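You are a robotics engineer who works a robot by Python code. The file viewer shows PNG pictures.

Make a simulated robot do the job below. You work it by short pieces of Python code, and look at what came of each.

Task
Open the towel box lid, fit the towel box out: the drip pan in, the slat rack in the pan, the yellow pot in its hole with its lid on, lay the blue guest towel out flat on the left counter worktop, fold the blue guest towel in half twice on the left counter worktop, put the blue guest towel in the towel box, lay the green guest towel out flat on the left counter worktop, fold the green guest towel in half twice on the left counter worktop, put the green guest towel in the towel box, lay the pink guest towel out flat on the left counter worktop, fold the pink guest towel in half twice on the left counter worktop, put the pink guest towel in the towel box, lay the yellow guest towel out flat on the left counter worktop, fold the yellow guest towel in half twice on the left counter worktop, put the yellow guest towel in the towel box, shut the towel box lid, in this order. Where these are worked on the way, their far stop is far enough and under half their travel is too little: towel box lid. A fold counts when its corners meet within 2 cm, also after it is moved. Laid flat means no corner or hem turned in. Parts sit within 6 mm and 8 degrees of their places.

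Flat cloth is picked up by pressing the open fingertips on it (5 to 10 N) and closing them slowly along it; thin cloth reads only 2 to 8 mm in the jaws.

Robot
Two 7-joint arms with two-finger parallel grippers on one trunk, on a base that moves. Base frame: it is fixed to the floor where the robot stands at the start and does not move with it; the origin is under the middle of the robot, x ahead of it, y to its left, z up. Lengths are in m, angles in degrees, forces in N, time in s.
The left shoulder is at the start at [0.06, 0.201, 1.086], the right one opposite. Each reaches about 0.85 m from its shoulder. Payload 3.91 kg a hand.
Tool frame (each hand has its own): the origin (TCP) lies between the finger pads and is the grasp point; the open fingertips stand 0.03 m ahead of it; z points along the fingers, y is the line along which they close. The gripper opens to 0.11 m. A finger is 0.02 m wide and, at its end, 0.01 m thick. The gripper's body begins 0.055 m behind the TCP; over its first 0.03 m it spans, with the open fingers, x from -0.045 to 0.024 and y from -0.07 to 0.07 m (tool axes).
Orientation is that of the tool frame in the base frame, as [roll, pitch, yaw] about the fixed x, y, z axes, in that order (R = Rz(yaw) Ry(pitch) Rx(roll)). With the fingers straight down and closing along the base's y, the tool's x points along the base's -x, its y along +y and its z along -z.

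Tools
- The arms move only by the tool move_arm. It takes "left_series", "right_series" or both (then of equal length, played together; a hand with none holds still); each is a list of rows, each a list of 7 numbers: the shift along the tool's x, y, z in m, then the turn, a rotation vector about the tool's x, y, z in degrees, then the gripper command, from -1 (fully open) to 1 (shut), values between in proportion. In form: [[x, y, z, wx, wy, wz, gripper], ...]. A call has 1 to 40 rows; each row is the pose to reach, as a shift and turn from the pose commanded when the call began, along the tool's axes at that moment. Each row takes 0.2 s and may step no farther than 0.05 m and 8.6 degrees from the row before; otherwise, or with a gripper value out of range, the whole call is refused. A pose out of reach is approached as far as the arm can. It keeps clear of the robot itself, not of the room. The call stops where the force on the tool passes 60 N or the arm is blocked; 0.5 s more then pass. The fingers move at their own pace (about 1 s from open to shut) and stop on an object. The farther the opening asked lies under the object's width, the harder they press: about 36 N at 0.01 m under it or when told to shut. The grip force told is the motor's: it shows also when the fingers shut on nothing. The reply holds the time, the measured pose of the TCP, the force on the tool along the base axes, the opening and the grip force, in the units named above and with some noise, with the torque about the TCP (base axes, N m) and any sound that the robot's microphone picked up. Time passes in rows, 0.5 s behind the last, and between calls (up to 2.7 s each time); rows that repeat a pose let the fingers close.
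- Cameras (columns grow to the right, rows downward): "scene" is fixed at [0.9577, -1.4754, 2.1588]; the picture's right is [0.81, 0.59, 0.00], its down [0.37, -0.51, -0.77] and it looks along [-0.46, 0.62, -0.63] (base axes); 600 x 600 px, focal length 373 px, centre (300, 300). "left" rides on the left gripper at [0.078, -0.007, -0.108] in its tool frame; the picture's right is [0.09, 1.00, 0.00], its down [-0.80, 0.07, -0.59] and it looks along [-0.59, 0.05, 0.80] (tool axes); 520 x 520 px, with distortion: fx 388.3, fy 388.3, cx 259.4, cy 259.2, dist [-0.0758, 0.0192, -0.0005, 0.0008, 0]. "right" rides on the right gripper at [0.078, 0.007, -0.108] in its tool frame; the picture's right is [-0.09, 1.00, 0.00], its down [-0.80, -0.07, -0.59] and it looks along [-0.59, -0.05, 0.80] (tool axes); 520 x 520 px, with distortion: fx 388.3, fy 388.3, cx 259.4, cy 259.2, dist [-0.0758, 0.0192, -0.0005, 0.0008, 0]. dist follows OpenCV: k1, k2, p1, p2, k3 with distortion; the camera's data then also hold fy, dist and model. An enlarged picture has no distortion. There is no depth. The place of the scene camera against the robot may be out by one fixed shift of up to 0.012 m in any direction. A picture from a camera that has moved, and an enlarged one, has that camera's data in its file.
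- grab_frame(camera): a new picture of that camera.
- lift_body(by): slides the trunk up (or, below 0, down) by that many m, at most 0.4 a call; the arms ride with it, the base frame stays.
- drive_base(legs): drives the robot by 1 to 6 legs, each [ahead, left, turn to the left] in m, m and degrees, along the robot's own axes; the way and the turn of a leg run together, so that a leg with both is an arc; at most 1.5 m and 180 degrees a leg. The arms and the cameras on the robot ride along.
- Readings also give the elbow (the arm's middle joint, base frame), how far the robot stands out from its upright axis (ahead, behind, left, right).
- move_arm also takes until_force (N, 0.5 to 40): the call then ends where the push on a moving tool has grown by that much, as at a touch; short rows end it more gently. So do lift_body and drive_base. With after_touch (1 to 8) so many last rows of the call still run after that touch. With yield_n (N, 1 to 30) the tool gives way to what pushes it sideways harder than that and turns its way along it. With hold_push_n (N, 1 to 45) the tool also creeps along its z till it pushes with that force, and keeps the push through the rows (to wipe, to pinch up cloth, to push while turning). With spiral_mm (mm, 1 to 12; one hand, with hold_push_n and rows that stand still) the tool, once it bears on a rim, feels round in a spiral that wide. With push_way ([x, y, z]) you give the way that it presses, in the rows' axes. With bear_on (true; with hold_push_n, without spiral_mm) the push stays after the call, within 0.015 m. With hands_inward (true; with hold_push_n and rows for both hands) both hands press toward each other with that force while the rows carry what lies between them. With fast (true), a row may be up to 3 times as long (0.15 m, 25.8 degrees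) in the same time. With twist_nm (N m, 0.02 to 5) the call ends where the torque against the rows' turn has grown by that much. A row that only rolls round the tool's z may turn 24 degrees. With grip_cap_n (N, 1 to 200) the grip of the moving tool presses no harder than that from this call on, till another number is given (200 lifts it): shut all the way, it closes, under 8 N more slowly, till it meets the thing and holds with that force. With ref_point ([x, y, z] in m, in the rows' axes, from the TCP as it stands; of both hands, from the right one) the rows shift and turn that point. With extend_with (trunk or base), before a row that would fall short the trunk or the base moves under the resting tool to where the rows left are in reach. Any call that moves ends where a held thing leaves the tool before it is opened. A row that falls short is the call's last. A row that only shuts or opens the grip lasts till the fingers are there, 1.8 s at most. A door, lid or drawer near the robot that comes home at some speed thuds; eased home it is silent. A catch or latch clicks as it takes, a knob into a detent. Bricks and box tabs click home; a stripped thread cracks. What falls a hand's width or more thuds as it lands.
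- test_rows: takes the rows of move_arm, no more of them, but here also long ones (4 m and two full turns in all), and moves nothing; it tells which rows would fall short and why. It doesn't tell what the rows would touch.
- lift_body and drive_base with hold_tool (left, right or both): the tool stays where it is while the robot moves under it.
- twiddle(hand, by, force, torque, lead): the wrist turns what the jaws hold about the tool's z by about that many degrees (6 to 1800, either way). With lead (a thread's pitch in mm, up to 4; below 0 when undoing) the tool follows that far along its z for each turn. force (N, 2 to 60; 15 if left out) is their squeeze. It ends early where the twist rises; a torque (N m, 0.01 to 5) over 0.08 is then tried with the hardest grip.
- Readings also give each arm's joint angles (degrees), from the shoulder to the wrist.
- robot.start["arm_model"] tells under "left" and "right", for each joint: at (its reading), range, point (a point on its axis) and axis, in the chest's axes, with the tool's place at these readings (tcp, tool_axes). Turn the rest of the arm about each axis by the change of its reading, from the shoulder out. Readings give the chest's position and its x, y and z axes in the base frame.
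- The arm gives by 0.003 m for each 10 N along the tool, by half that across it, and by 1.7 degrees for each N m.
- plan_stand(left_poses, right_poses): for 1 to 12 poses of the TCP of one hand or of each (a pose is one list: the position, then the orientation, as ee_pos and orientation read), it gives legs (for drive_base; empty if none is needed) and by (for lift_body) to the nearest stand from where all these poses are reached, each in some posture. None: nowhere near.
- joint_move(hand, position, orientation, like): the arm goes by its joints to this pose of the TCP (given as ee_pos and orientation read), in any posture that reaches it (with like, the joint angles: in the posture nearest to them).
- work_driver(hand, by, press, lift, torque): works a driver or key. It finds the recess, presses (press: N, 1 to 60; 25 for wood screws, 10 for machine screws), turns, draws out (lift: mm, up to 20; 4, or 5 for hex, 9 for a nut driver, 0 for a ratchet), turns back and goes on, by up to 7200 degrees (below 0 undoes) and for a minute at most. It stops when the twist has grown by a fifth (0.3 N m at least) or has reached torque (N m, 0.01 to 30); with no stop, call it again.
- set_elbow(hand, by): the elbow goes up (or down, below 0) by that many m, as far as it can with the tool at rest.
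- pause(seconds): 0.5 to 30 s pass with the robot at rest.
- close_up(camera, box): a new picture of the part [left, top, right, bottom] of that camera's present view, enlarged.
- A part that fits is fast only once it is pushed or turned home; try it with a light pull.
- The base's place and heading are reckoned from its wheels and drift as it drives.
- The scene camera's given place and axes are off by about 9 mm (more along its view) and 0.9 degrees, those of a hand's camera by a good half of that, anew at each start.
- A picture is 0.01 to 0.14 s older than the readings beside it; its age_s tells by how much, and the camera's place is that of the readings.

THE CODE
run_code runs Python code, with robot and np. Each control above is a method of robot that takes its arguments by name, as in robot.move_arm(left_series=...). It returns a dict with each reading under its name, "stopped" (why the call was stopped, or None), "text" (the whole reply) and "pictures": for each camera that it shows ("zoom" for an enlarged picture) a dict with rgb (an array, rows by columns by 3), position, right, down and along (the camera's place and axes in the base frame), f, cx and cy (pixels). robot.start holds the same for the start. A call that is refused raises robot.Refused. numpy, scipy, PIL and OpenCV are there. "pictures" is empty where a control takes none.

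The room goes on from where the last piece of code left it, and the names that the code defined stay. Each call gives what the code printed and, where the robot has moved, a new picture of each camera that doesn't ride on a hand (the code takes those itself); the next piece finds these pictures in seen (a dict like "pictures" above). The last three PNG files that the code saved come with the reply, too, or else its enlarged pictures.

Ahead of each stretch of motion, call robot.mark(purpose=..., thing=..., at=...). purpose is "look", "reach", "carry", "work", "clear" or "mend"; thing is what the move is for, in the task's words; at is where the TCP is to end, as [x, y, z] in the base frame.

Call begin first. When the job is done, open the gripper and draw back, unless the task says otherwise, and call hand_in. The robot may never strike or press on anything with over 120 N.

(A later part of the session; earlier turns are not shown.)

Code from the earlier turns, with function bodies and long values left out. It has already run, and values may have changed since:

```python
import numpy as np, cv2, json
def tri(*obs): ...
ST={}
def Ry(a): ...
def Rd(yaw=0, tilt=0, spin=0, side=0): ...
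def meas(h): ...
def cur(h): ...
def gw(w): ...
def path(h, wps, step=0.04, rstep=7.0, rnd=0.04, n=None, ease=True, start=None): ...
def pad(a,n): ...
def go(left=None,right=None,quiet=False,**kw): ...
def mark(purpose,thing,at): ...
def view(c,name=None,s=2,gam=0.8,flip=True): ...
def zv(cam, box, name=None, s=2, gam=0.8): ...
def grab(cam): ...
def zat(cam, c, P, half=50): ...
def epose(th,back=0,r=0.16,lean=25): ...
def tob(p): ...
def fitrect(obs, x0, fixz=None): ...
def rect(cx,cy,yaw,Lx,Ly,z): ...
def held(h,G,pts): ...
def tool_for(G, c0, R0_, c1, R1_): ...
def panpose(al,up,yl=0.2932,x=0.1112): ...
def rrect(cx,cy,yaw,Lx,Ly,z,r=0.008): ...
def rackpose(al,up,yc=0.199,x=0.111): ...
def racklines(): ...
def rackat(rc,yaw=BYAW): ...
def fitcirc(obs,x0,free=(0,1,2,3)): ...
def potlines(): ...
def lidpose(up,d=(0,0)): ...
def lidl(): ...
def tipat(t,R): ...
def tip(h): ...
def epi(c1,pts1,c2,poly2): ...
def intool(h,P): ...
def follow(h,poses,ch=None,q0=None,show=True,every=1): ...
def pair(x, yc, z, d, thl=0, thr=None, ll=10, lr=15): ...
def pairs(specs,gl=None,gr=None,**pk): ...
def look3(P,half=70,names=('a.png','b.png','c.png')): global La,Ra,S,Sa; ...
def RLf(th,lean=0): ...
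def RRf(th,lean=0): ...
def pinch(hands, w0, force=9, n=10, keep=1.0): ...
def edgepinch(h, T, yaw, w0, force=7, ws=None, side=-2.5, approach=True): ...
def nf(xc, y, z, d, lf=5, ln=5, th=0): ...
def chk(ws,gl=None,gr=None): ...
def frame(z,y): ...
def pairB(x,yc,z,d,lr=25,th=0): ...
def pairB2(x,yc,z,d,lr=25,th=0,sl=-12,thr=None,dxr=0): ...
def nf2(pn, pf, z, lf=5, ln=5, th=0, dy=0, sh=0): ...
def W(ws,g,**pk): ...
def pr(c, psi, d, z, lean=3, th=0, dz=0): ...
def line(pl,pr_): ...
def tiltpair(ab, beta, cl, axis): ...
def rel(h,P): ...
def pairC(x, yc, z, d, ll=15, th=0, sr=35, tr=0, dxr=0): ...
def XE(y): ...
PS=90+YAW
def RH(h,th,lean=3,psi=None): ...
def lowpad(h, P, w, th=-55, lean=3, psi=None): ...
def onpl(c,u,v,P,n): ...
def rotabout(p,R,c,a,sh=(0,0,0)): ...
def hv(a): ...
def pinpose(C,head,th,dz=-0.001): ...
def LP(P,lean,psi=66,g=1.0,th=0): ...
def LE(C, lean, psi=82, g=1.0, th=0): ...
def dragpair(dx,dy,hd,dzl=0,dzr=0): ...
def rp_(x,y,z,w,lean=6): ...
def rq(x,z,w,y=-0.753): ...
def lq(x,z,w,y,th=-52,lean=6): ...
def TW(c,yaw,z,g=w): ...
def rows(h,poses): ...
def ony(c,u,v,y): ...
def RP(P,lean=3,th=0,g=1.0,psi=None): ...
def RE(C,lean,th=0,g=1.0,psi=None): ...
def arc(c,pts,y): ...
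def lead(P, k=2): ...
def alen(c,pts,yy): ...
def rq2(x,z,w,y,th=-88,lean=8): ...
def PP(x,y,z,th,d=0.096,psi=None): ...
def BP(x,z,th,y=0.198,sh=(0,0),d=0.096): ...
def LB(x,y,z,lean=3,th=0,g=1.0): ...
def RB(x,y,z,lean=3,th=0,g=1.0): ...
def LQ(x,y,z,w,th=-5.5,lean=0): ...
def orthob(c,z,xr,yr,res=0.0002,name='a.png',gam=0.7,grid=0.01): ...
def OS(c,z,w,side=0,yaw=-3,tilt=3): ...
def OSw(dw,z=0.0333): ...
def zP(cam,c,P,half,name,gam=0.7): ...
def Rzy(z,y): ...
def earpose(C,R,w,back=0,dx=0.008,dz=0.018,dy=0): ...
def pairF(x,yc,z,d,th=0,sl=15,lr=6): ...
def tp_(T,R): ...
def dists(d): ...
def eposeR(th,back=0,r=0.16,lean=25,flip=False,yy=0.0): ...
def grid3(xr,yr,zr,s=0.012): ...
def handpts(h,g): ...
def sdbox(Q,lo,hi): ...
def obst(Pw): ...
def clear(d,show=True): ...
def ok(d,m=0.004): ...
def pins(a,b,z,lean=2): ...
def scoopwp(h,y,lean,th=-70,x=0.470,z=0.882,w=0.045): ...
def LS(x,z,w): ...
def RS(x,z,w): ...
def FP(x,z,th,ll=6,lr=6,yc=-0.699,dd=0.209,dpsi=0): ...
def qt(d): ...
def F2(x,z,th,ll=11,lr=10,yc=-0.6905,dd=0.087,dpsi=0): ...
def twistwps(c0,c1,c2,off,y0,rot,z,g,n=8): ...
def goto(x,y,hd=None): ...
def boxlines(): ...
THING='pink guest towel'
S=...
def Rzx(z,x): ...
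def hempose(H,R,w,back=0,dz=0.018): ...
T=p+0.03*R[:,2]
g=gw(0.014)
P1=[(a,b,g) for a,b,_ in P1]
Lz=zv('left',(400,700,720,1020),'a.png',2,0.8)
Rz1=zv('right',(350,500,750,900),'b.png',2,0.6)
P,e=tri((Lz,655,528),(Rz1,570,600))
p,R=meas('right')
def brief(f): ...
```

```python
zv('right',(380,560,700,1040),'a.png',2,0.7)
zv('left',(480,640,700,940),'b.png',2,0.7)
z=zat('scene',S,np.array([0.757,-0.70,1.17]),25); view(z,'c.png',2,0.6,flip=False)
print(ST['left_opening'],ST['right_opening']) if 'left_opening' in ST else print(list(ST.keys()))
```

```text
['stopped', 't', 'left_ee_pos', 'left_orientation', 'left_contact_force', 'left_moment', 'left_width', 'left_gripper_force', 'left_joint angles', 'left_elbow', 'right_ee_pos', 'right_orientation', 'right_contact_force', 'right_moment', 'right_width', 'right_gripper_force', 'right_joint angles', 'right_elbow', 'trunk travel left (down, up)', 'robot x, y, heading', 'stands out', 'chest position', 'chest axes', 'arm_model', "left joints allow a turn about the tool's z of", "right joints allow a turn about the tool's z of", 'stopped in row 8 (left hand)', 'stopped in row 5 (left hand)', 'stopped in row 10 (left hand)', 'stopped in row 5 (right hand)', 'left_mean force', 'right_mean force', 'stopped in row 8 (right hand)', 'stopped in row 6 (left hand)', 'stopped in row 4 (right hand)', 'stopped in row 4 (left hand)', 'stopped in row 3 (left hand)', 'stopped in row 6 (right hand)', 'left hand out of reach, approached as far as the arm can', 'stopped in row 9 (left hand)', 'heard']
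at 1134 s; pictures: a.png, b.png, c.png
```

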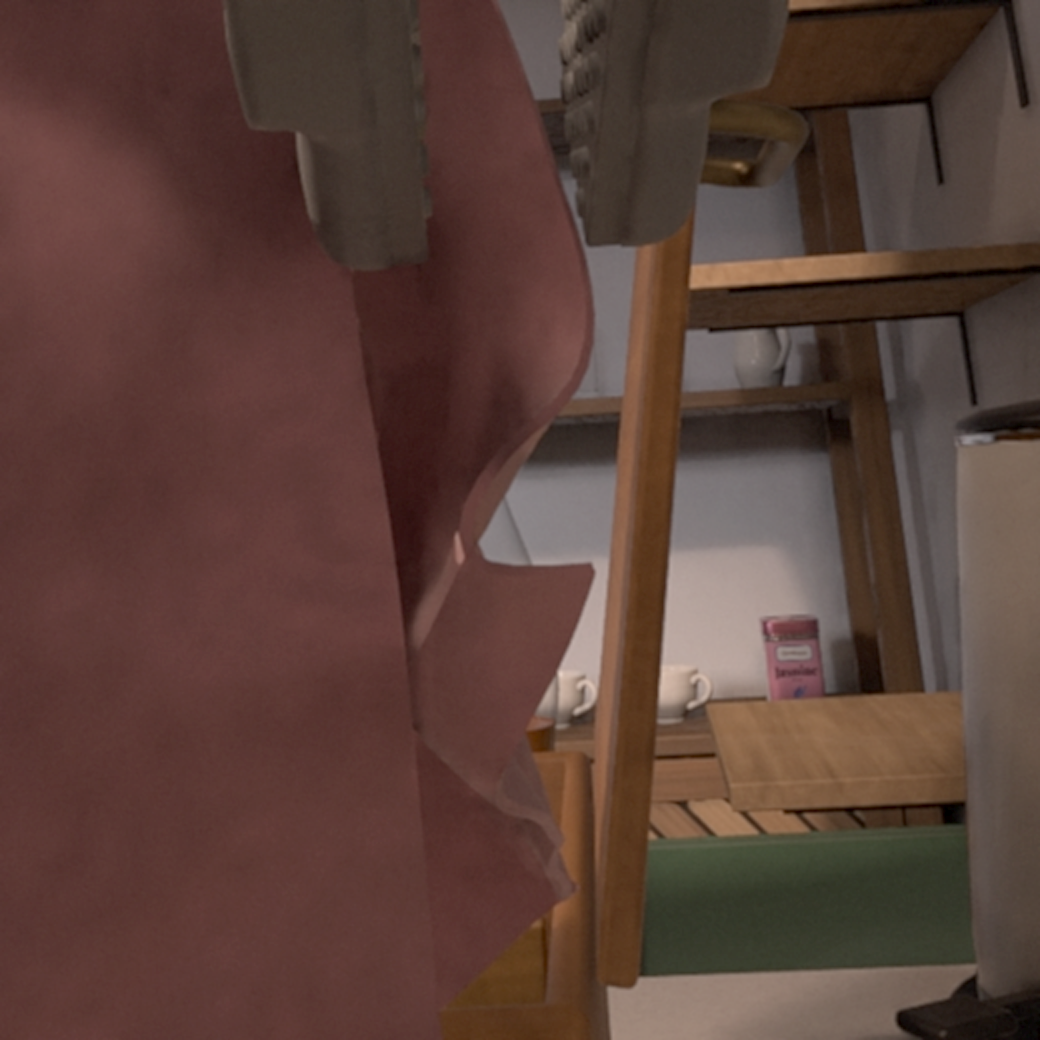

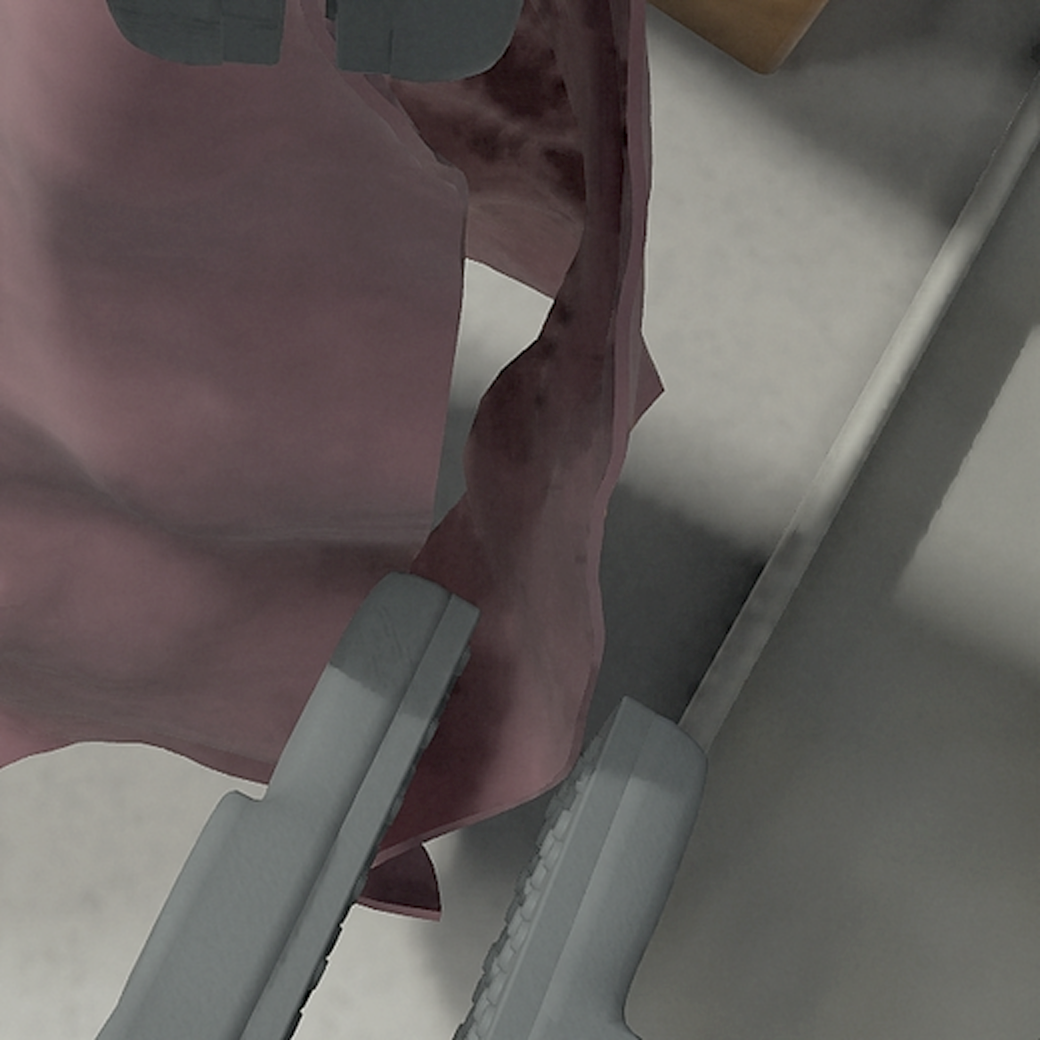

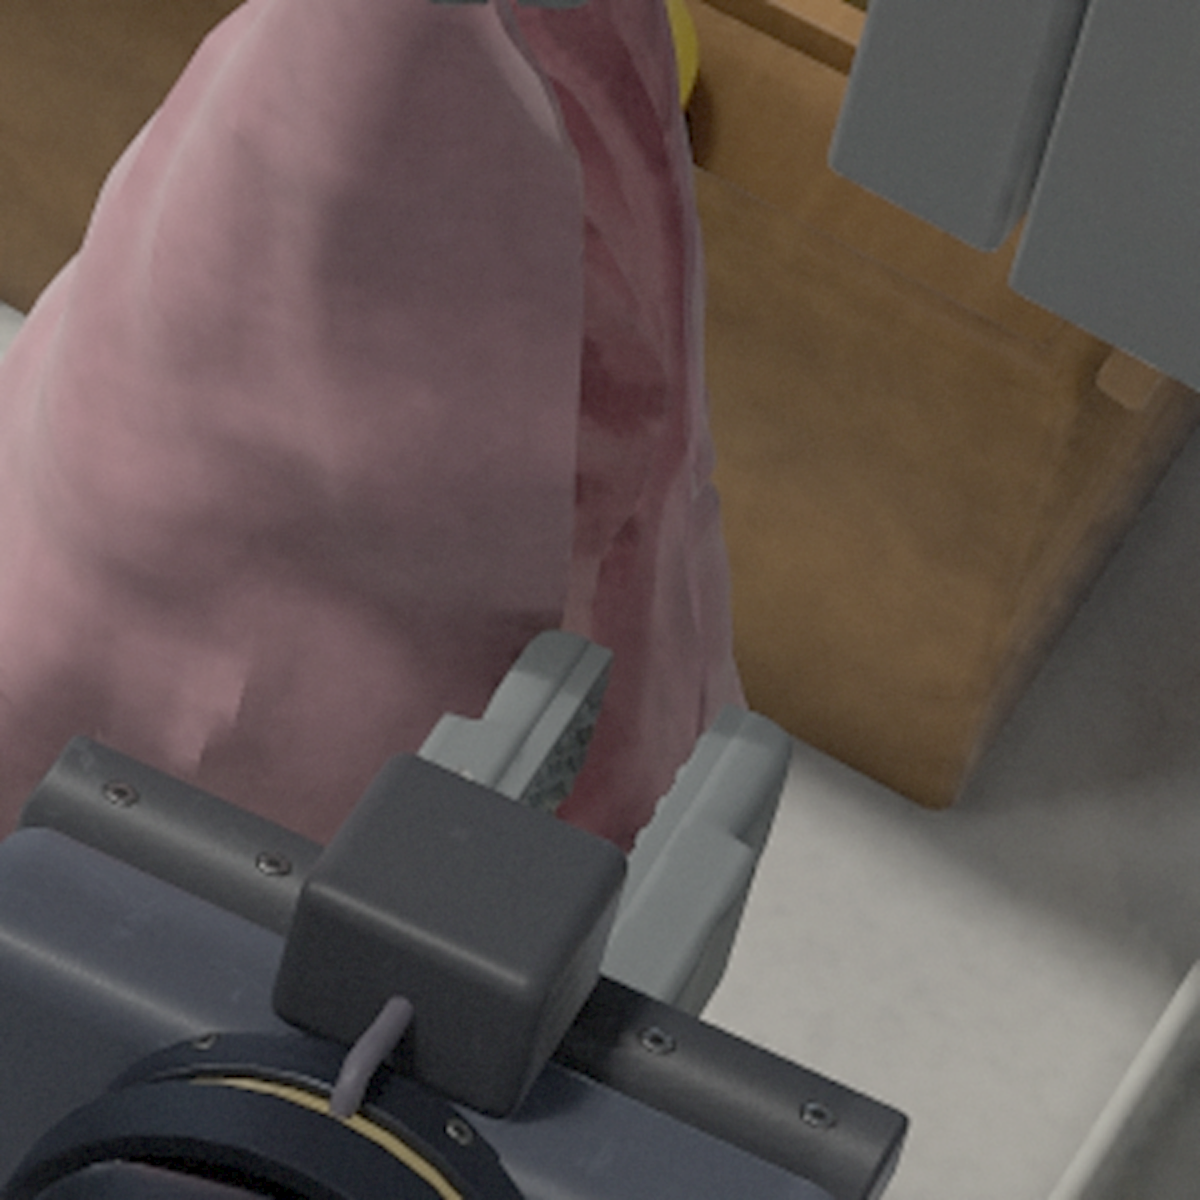

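```python
A=zv('right',(380,560,700,1040),'a.png',2,0.7)
B=zv('left',(480,640,700,940),'b.png',2,0.7)
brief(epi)
ptsR=[(497,0),(530,95),(560,180),(582,250),(592,320),(580,375),(545,422),(500,462),(462,535),(593,568)]
polyL=[(645,0),(645,150),(640,330),(628,440),(603,510),(598,580),(603,640),(588,700),(578,760),(555,790),(470,825),(378,865)]
try:
    r=epi(A,ptsR,B,polyL); print(r)
except Exception as e: print('err',e)
p,res=tri((A,593,568),(B,440,918)); print(p,res,rel('right',p))
p,res=tri((A,462,535),(B,378,865)); print(p,res,rel('right',p))
print(ST['left_width'],ST['right_width'])
```

```text
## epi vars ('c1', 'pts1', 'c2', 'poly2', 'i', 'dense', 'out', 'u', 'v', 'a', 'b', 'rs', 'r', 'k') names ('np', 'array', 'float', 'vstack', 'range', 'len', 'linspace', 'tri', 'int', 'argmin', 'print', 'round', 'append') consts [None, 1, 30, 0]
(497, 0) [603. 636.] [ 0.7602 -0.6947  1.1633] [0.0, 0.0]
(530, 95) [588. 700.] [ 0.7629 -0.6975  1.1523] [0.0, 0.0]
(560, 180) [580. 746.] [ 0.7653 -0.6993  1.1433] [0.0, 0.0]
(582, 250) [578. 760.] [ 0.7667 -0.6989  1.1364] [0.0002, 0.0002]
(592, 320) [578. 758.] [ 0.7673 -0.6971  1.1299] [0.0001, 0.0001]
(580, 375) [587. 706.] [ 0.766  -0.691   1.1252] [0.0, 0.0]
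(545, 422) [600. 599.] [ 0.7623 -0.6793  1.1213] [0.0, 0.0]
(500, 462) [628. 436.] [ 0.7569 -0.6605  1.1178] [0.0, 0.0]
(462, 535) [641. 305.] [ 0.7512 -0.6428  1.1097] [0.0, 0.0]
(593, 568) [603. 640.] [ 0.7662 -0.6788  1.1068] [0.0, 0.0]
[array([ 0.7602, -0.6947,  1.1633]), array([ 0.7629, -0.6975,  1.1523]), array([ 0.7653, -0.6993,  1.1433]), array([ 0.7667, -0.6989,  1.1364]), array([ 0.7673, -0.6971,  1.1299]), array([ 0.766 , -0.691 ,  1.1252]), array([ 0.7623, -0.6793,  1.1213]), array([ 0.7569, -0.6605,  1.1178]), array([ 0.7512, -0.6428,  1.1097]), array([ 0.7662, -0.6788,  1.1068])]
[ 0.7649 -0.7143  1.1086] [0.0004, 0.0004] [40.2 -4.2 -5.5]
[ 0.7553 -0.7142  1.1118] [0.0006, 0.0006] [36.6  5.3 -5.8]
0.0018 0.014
at 1134 s; pictures: a.png, b.png
```

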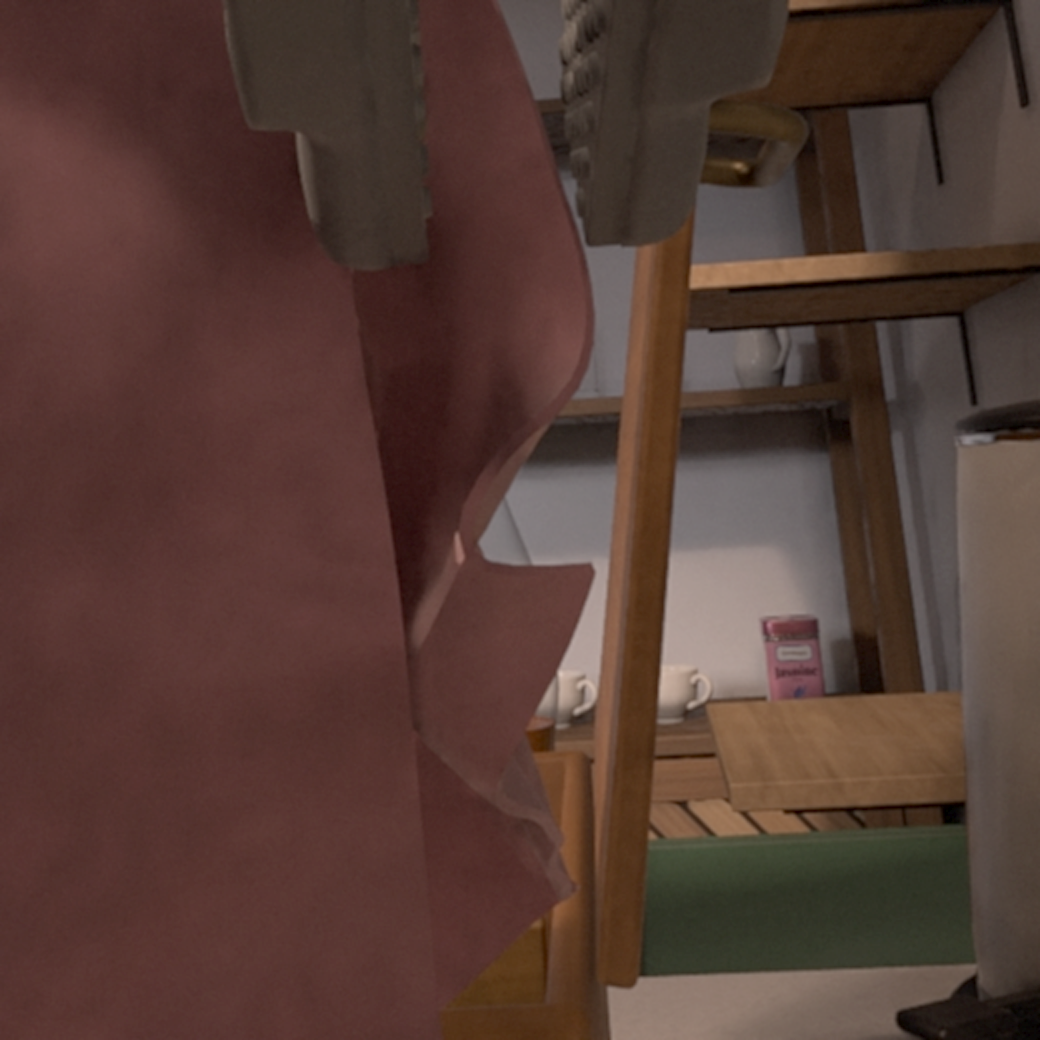

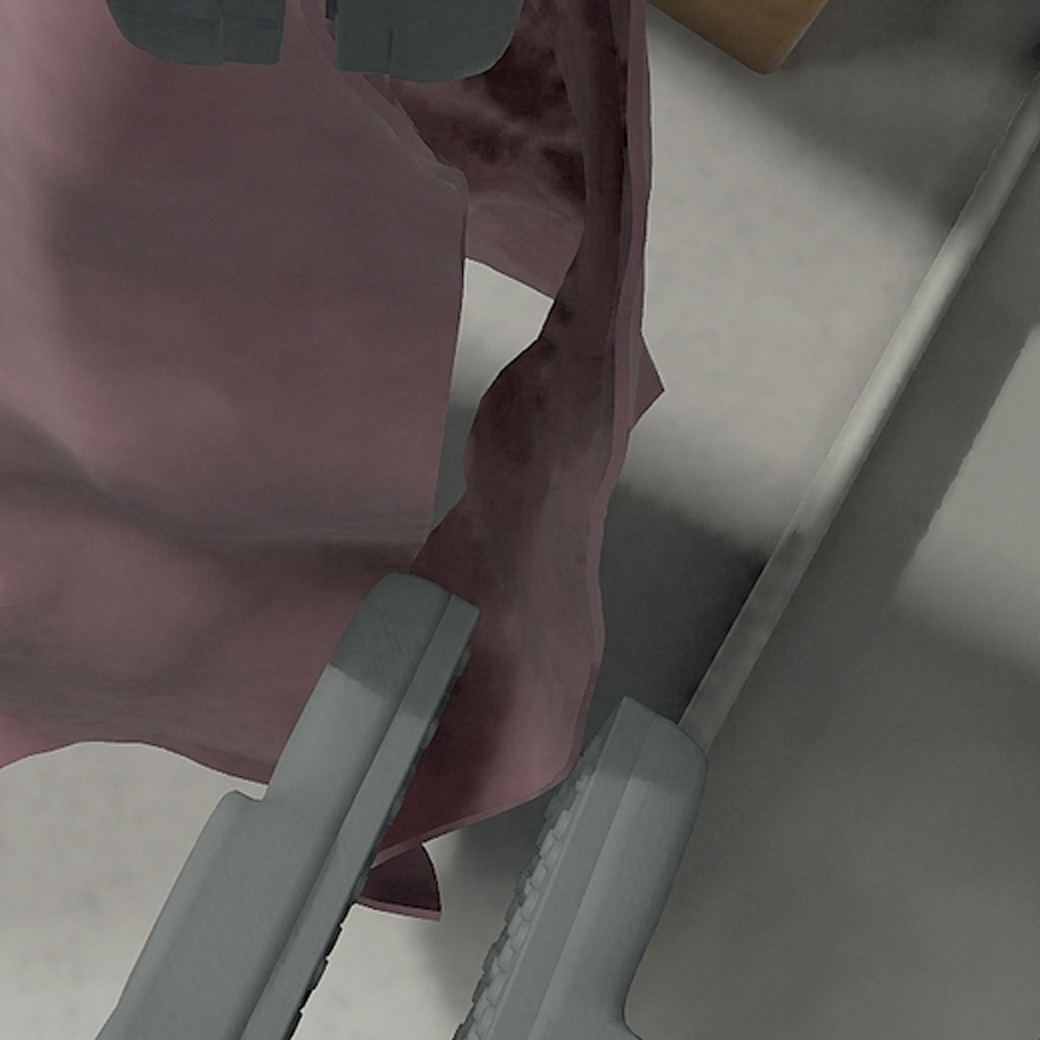

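```python
p,R=cur('right')
w1=(p+R@np.array([0,-0.0055,0.003]),R,gw(0.014)); w2=(p+R@np.array([0,-0.0055,0.021]),R,gw(0.014))
mark('reach',THING,w2[0])
P=path('right',[w1,w2],step=0.008)
print(len(P))
go(right=P)
robot.pause(seconds=0.8)
look3(np.array([0.755,-0.71,1.15]),55)
A=zv('right',(380,480,740,1040),'a.png',2,0.7)
B=zv('left',(480,640,700,940),'b.png',2,0.7)
```

```text
5
t=1135.6 stop=None
 r p=[0.7645, -0.7052, 1.1482] o=[-174.1, 72.5, -80.8] F=[0.1, 0.8, -0.6] M=[0.03, 0.0, 0.03] w=0.0140 gf=0.1 q=[-34.7, 46.6, -46.1, 81.2, 82.1, 92.2, -121.3]
  >> right joints allow a turn about the tool's z of: [290.0, -50.0]
at 1137 s; pictures: scene, c.png, a.png, b.png
```

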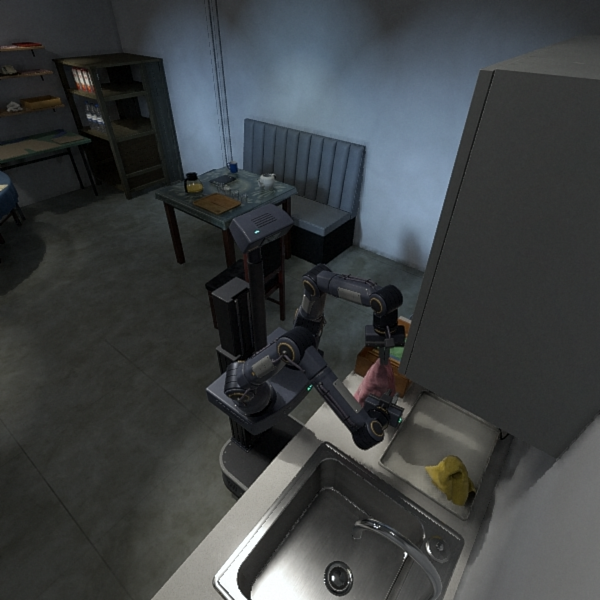

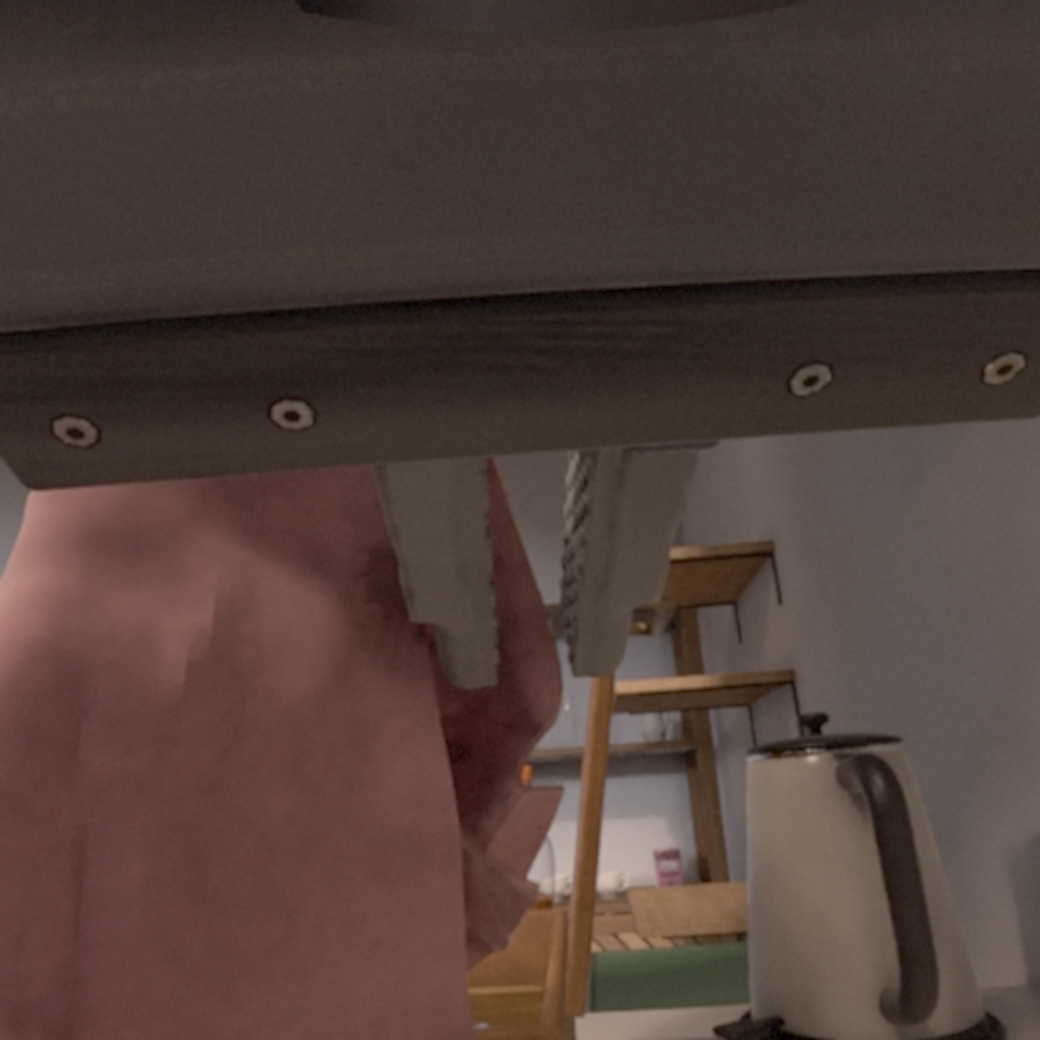

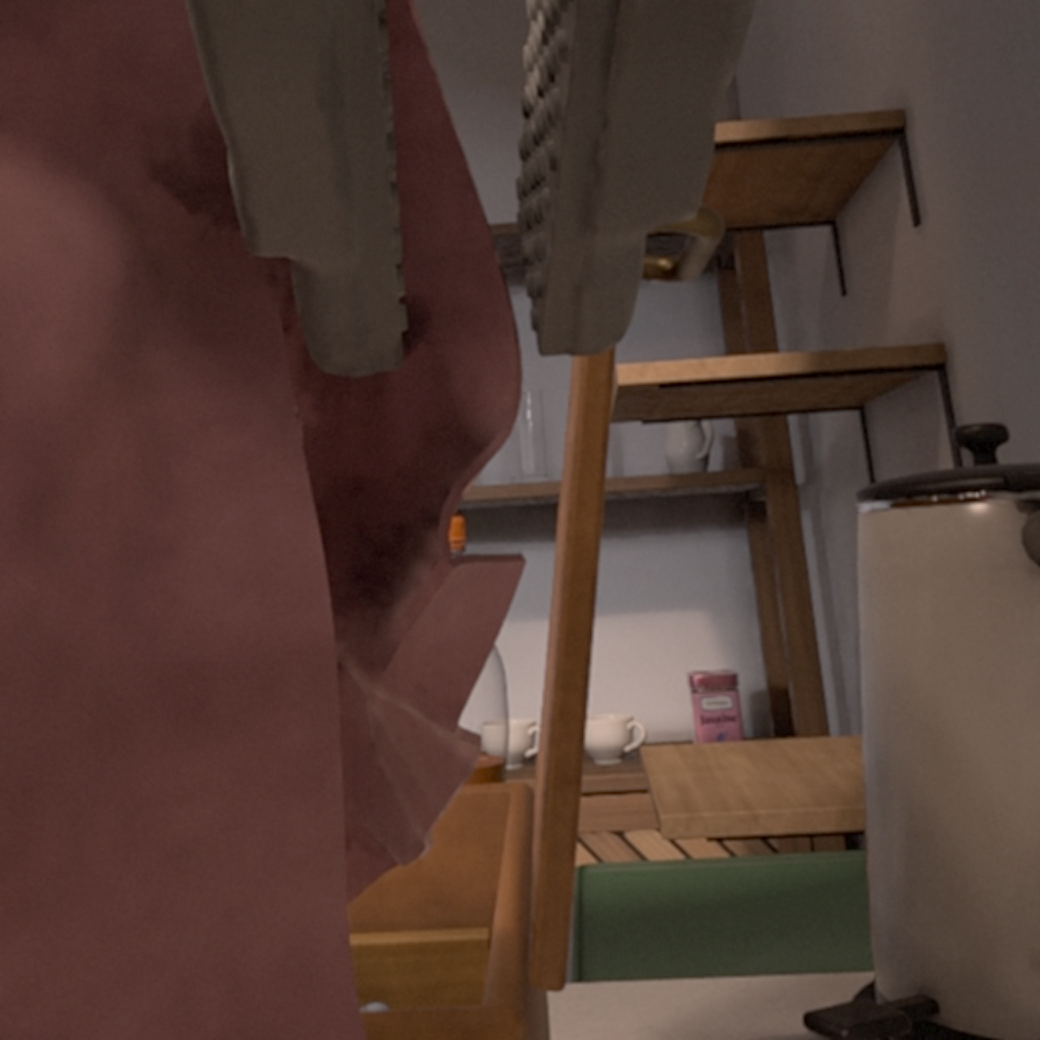

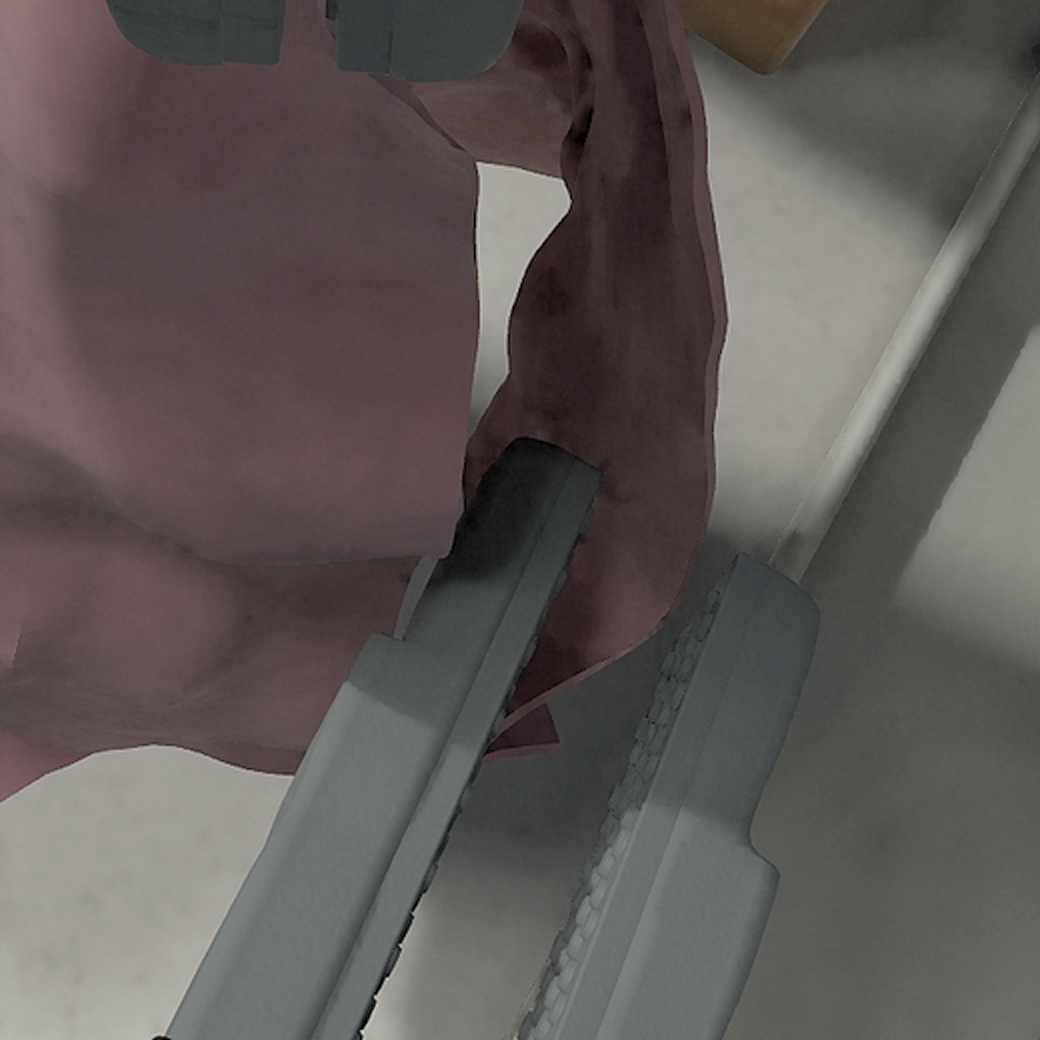

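```python
ptsR=[(412,0),(440,90),(478,195),(505,280),(520,360),(517,415),(490,455),(458,495),(445,545)]
polyL=[(675,0),(705,120),(727,320),(716,400),(714,490),(697,550),(680,600),(650,635),(580,680),(505,730),(480,748)]
r=epi(A,ptsR,B,polyL)
for q in r: print(rel('right',q))
p,res=tri((A,524,557),(B,559,743)); print(p,res,rel('right',p))
Sz=zat('scene',S,np.array([0.757,-0.68,1.17]),25); Sv=view(Sz,'c.png',2,0.6,flip=False)
```

```text
(412, 0) [715. 437.] [ 0.7595 -0.6767  1.1756] [0.0, 0.0]
(440, 90) [714. 474.] [ 0.7623 -0.6755  1.1639] [0.0, 0.0]
(478, 195) [693. 560.] [ 0.766  -0.6791  1.1495] [0.0, 0.0]
(505, 280) [681. 598.] [ 0.7681 -0.6799  1.1392] [0.0003, 0.0003]
(520, 360) [680. 600.] [ 0.7692 -0.6773  1.1305] [0.0003, 0.0003]
(517, 415) [695. 557.] [ 0.7688 -0.6706  1.1251] [0.0, 0.0]
(490, 455) [715. 443.] [ 0.7654 -0.6569  1.1217] [0.0, 0.0]
(458, 495) [726. 326.] [ 0.7607 -0.6423  1.1177] [0.0, 0.0]
(445, 545) [500. 734.] [ 0.7606 -0.6952  1.111 ] [0.0, 0.0]
[-34.8   2.4 -10.7]
[-23.9  -0.1  -6.3]
[-8.9 -3.2 -5.6]
[ 1.2 -4.9 -3.4]
[ 8.8 -5.9  1.6]
[12.  -5.8  9.7]
[11.  -3.1 23.9]
[10.3  0.8 39.3]
[32.3  4.4 -9.2]
[ 0.7675 -0.6919  1.1094] [0.0006, 0.0006] [33.2 -2.7 -5.9]
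at 1137 s; pictures: c.png
```

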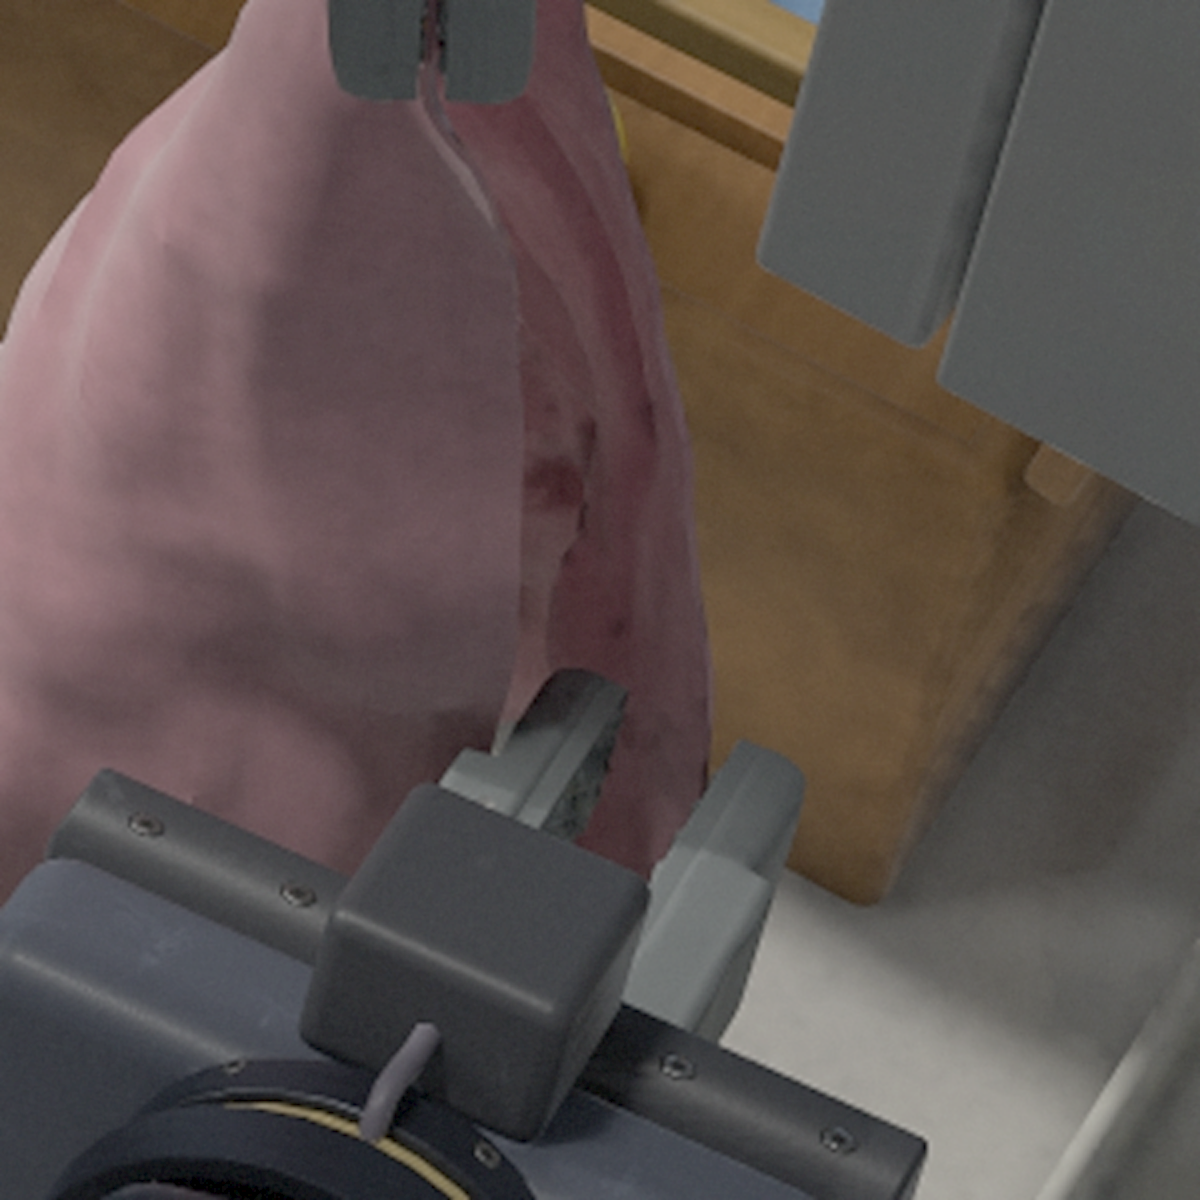

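```python
pl,Rl=cur('left'); TL=pl+Rl[:,2]*0.03; print(TL)
p,R=cur('right')
Tr=p+R[:,2]*0.03
Rl2=Ry(-8)@Rd(59,0)
Rl1=Ry(-8)@Rd(108,0)
lw=[(tipat(TL,Rl1),Rl1,1.0),(tipat(TL,Ry(-8)@Rd(85,0)),Ry(-8)@Rd(85,0),1.0),(tipat(TL,Rl2),Rl2,1.0)]
rw=[(tipat(Tr-R[:,2]*0.05,R),R,gw(0.016)),(tipat([0.752,-0.768,1.16],R),R,gw(0.018)),(tipat([0.732,-0.782,1.16],R),R,gw(0.02))]
PR=path('right',rw,step=0.02); PL=path('left',lw,rstep=5)
n=len(PL)+2
PL=[(pl,Rl,1.0)]*2+list(PL)
d={'left':PL,'right':pad(PR,n)}
print(len(PL),len(PR)); print(ok(d))
mark('reach',THING,rw[-1][0])
go(**d)
robot.pause(seconds=1.5)
look3(np.array([0.727,-0.74,1.16]),50)
```

```text
[ 0.715 -0.7    1.275]
15 8
clearance mm: all over 25
every row is in reach
True
t=1140.3 stop=None
 l p=[0.711, -0.7004, 1.3045] o=[-173.0, 4.0, -120.8] F=[0.3, -0.1, 0.3] M=[0.0, 0.05, 0.04] w=0.0018 gf=36.0 q=[-58.6, 37.7, -42.8, 47.3, 3.0, 103.1, 82.7]
 r p=[0.734, -0.811, 1.1686] o=[-174.6, 72.5, -81.4] F=[-0.1, 1.2, -0.8] M=[0.03, 0.0, 0.01] w=0.0202 gf=0.1 q=[-26.5, 37.4, -47.8, 84.5, 72.4, 100.7, -124.2]
  >> left joints allow a turn about the tool's z of: [270.0, -100.0] | right joints allow a turn about the tool's z of: [300.0, -50.0]
at 1142 s; pictures: scene, a.png, b.png, c.png
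```

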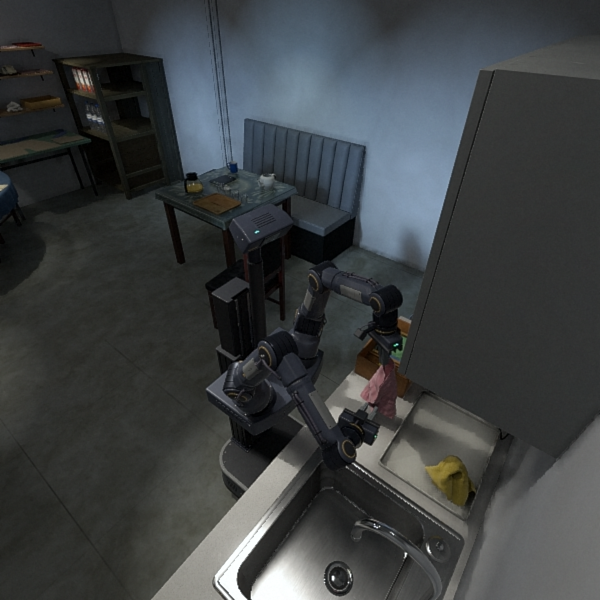

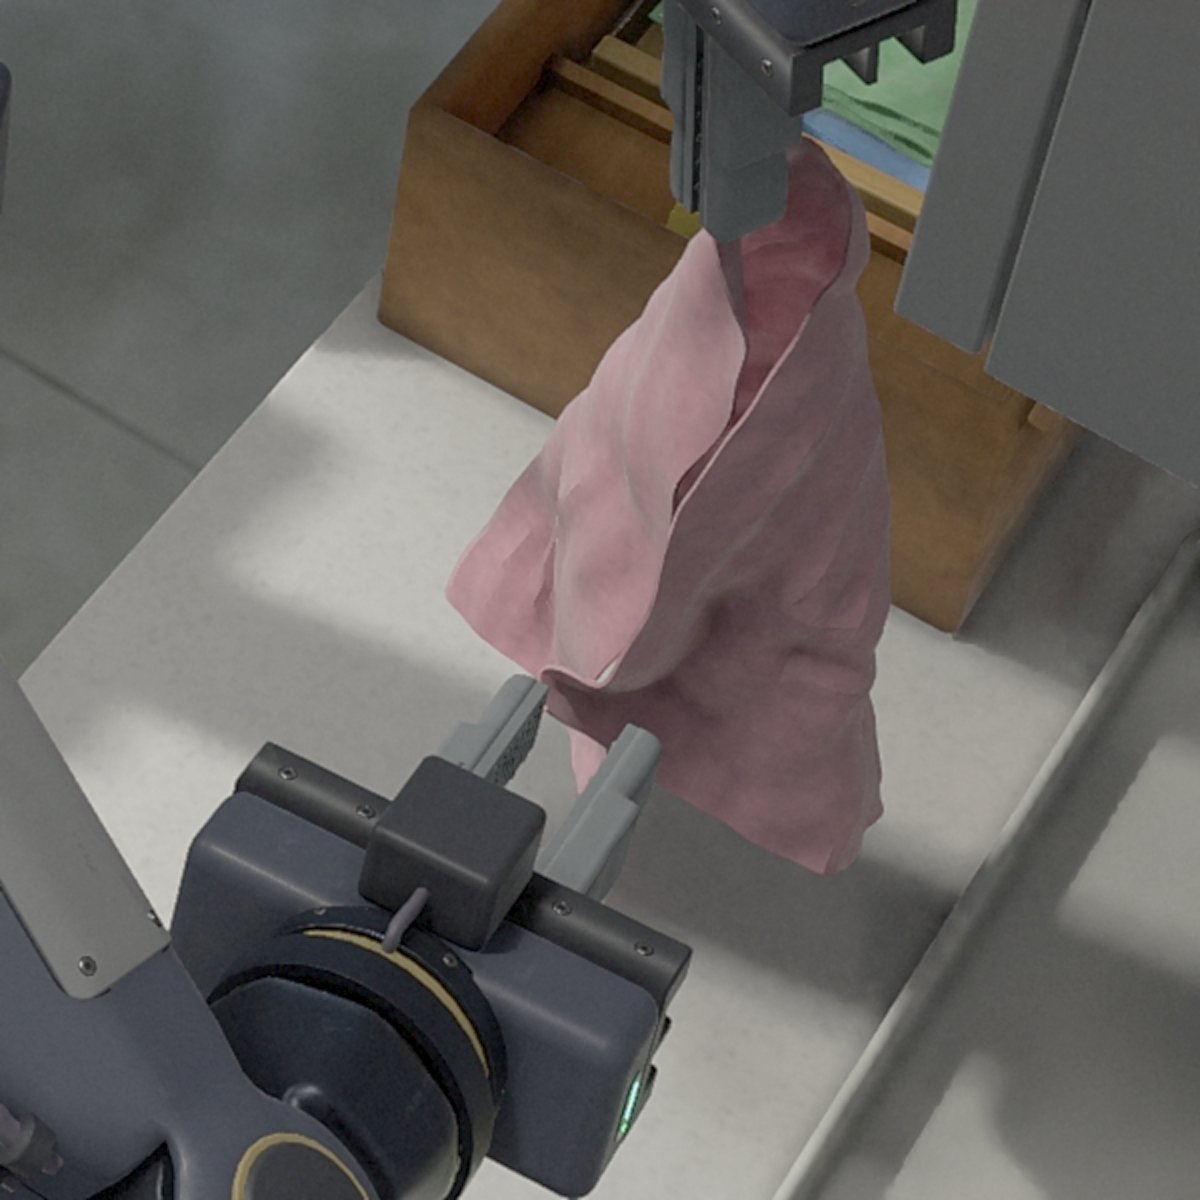

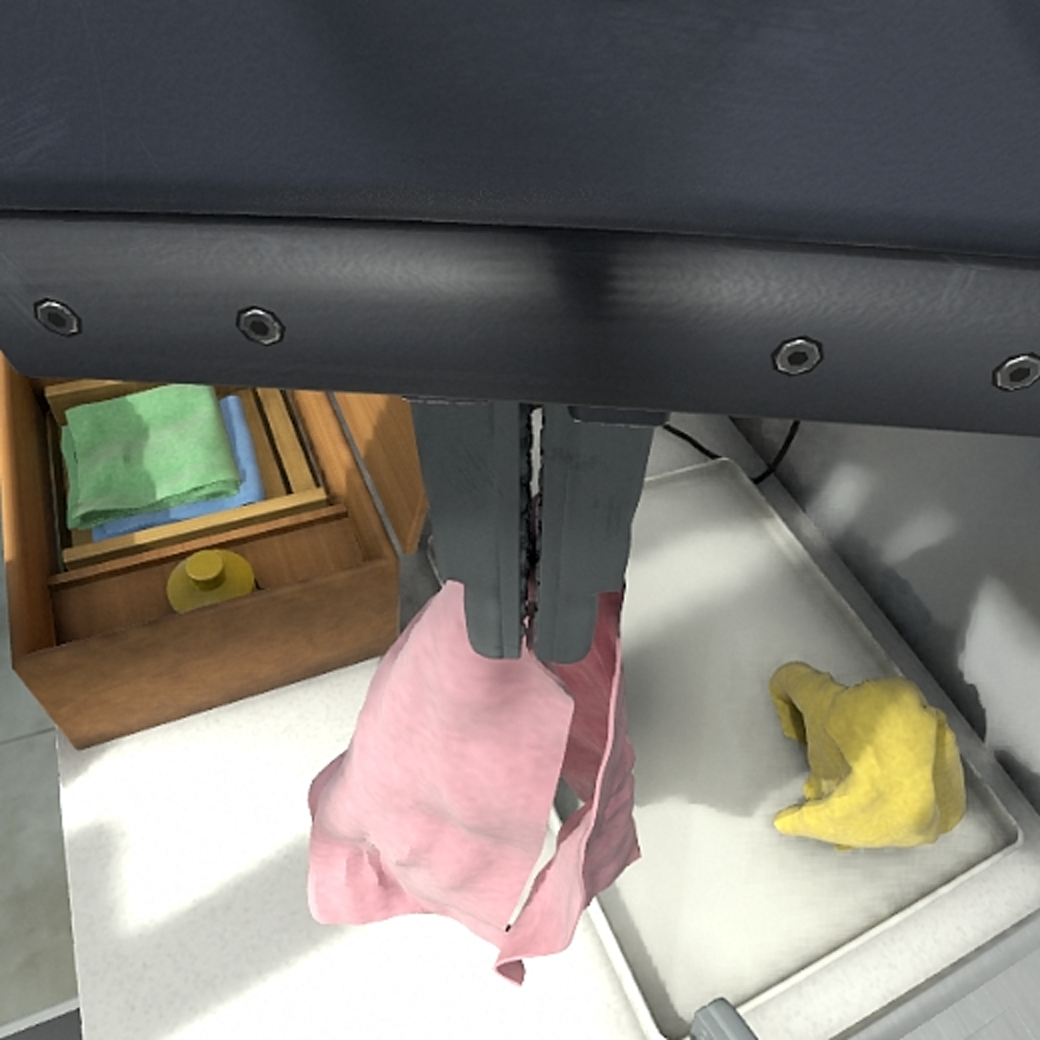

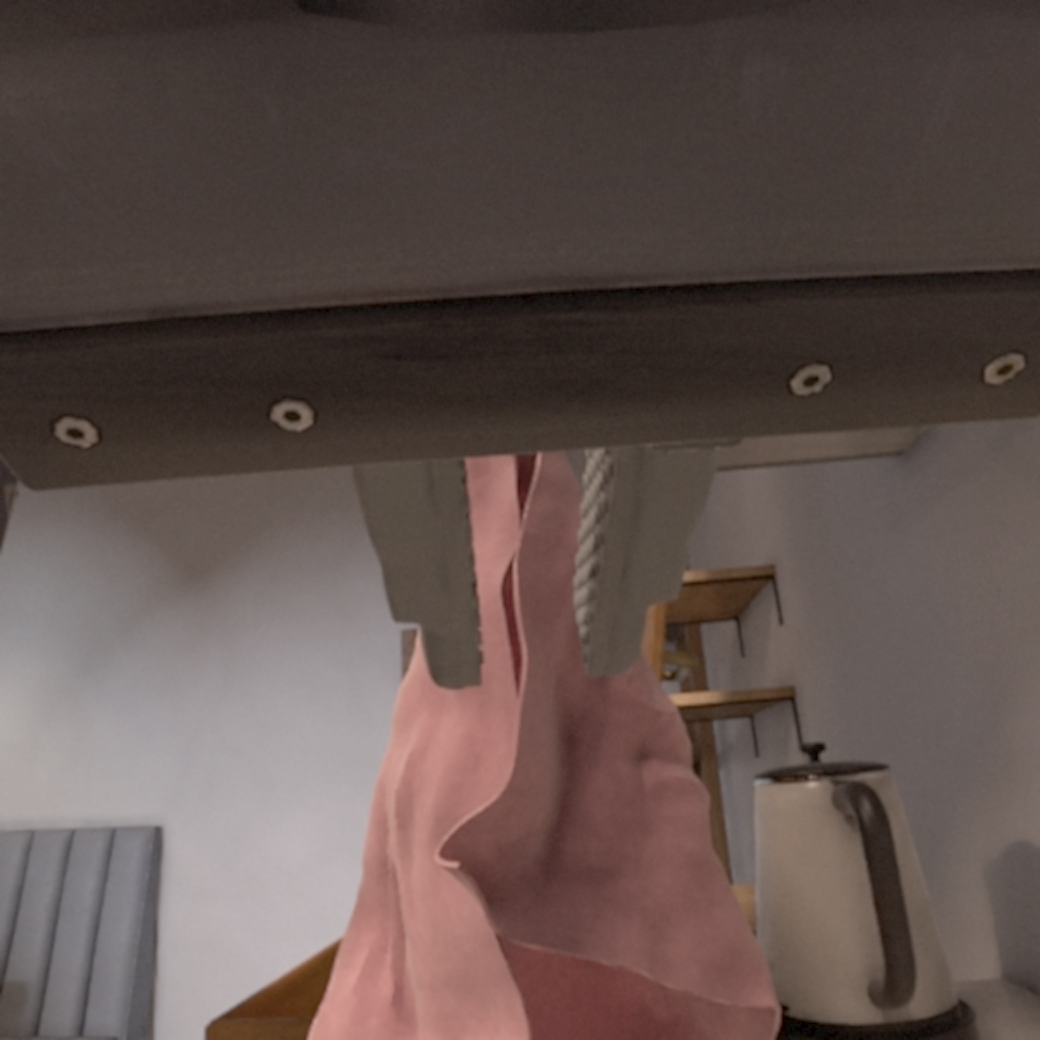

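```python
A=zv('right',(350,560,700,960),'a.png',2,0.7)
B=zv('left',(440,700,700,1010),'b.png',2,0.7)
Sz=zat('scene',S,np.array([0.73,-0.735,1.16]),25); Sv=view(Sz,'c.png',2,0.6,flip=False)
```

```text
at 1142 s; pictures: a.png, b.png, c.png
```

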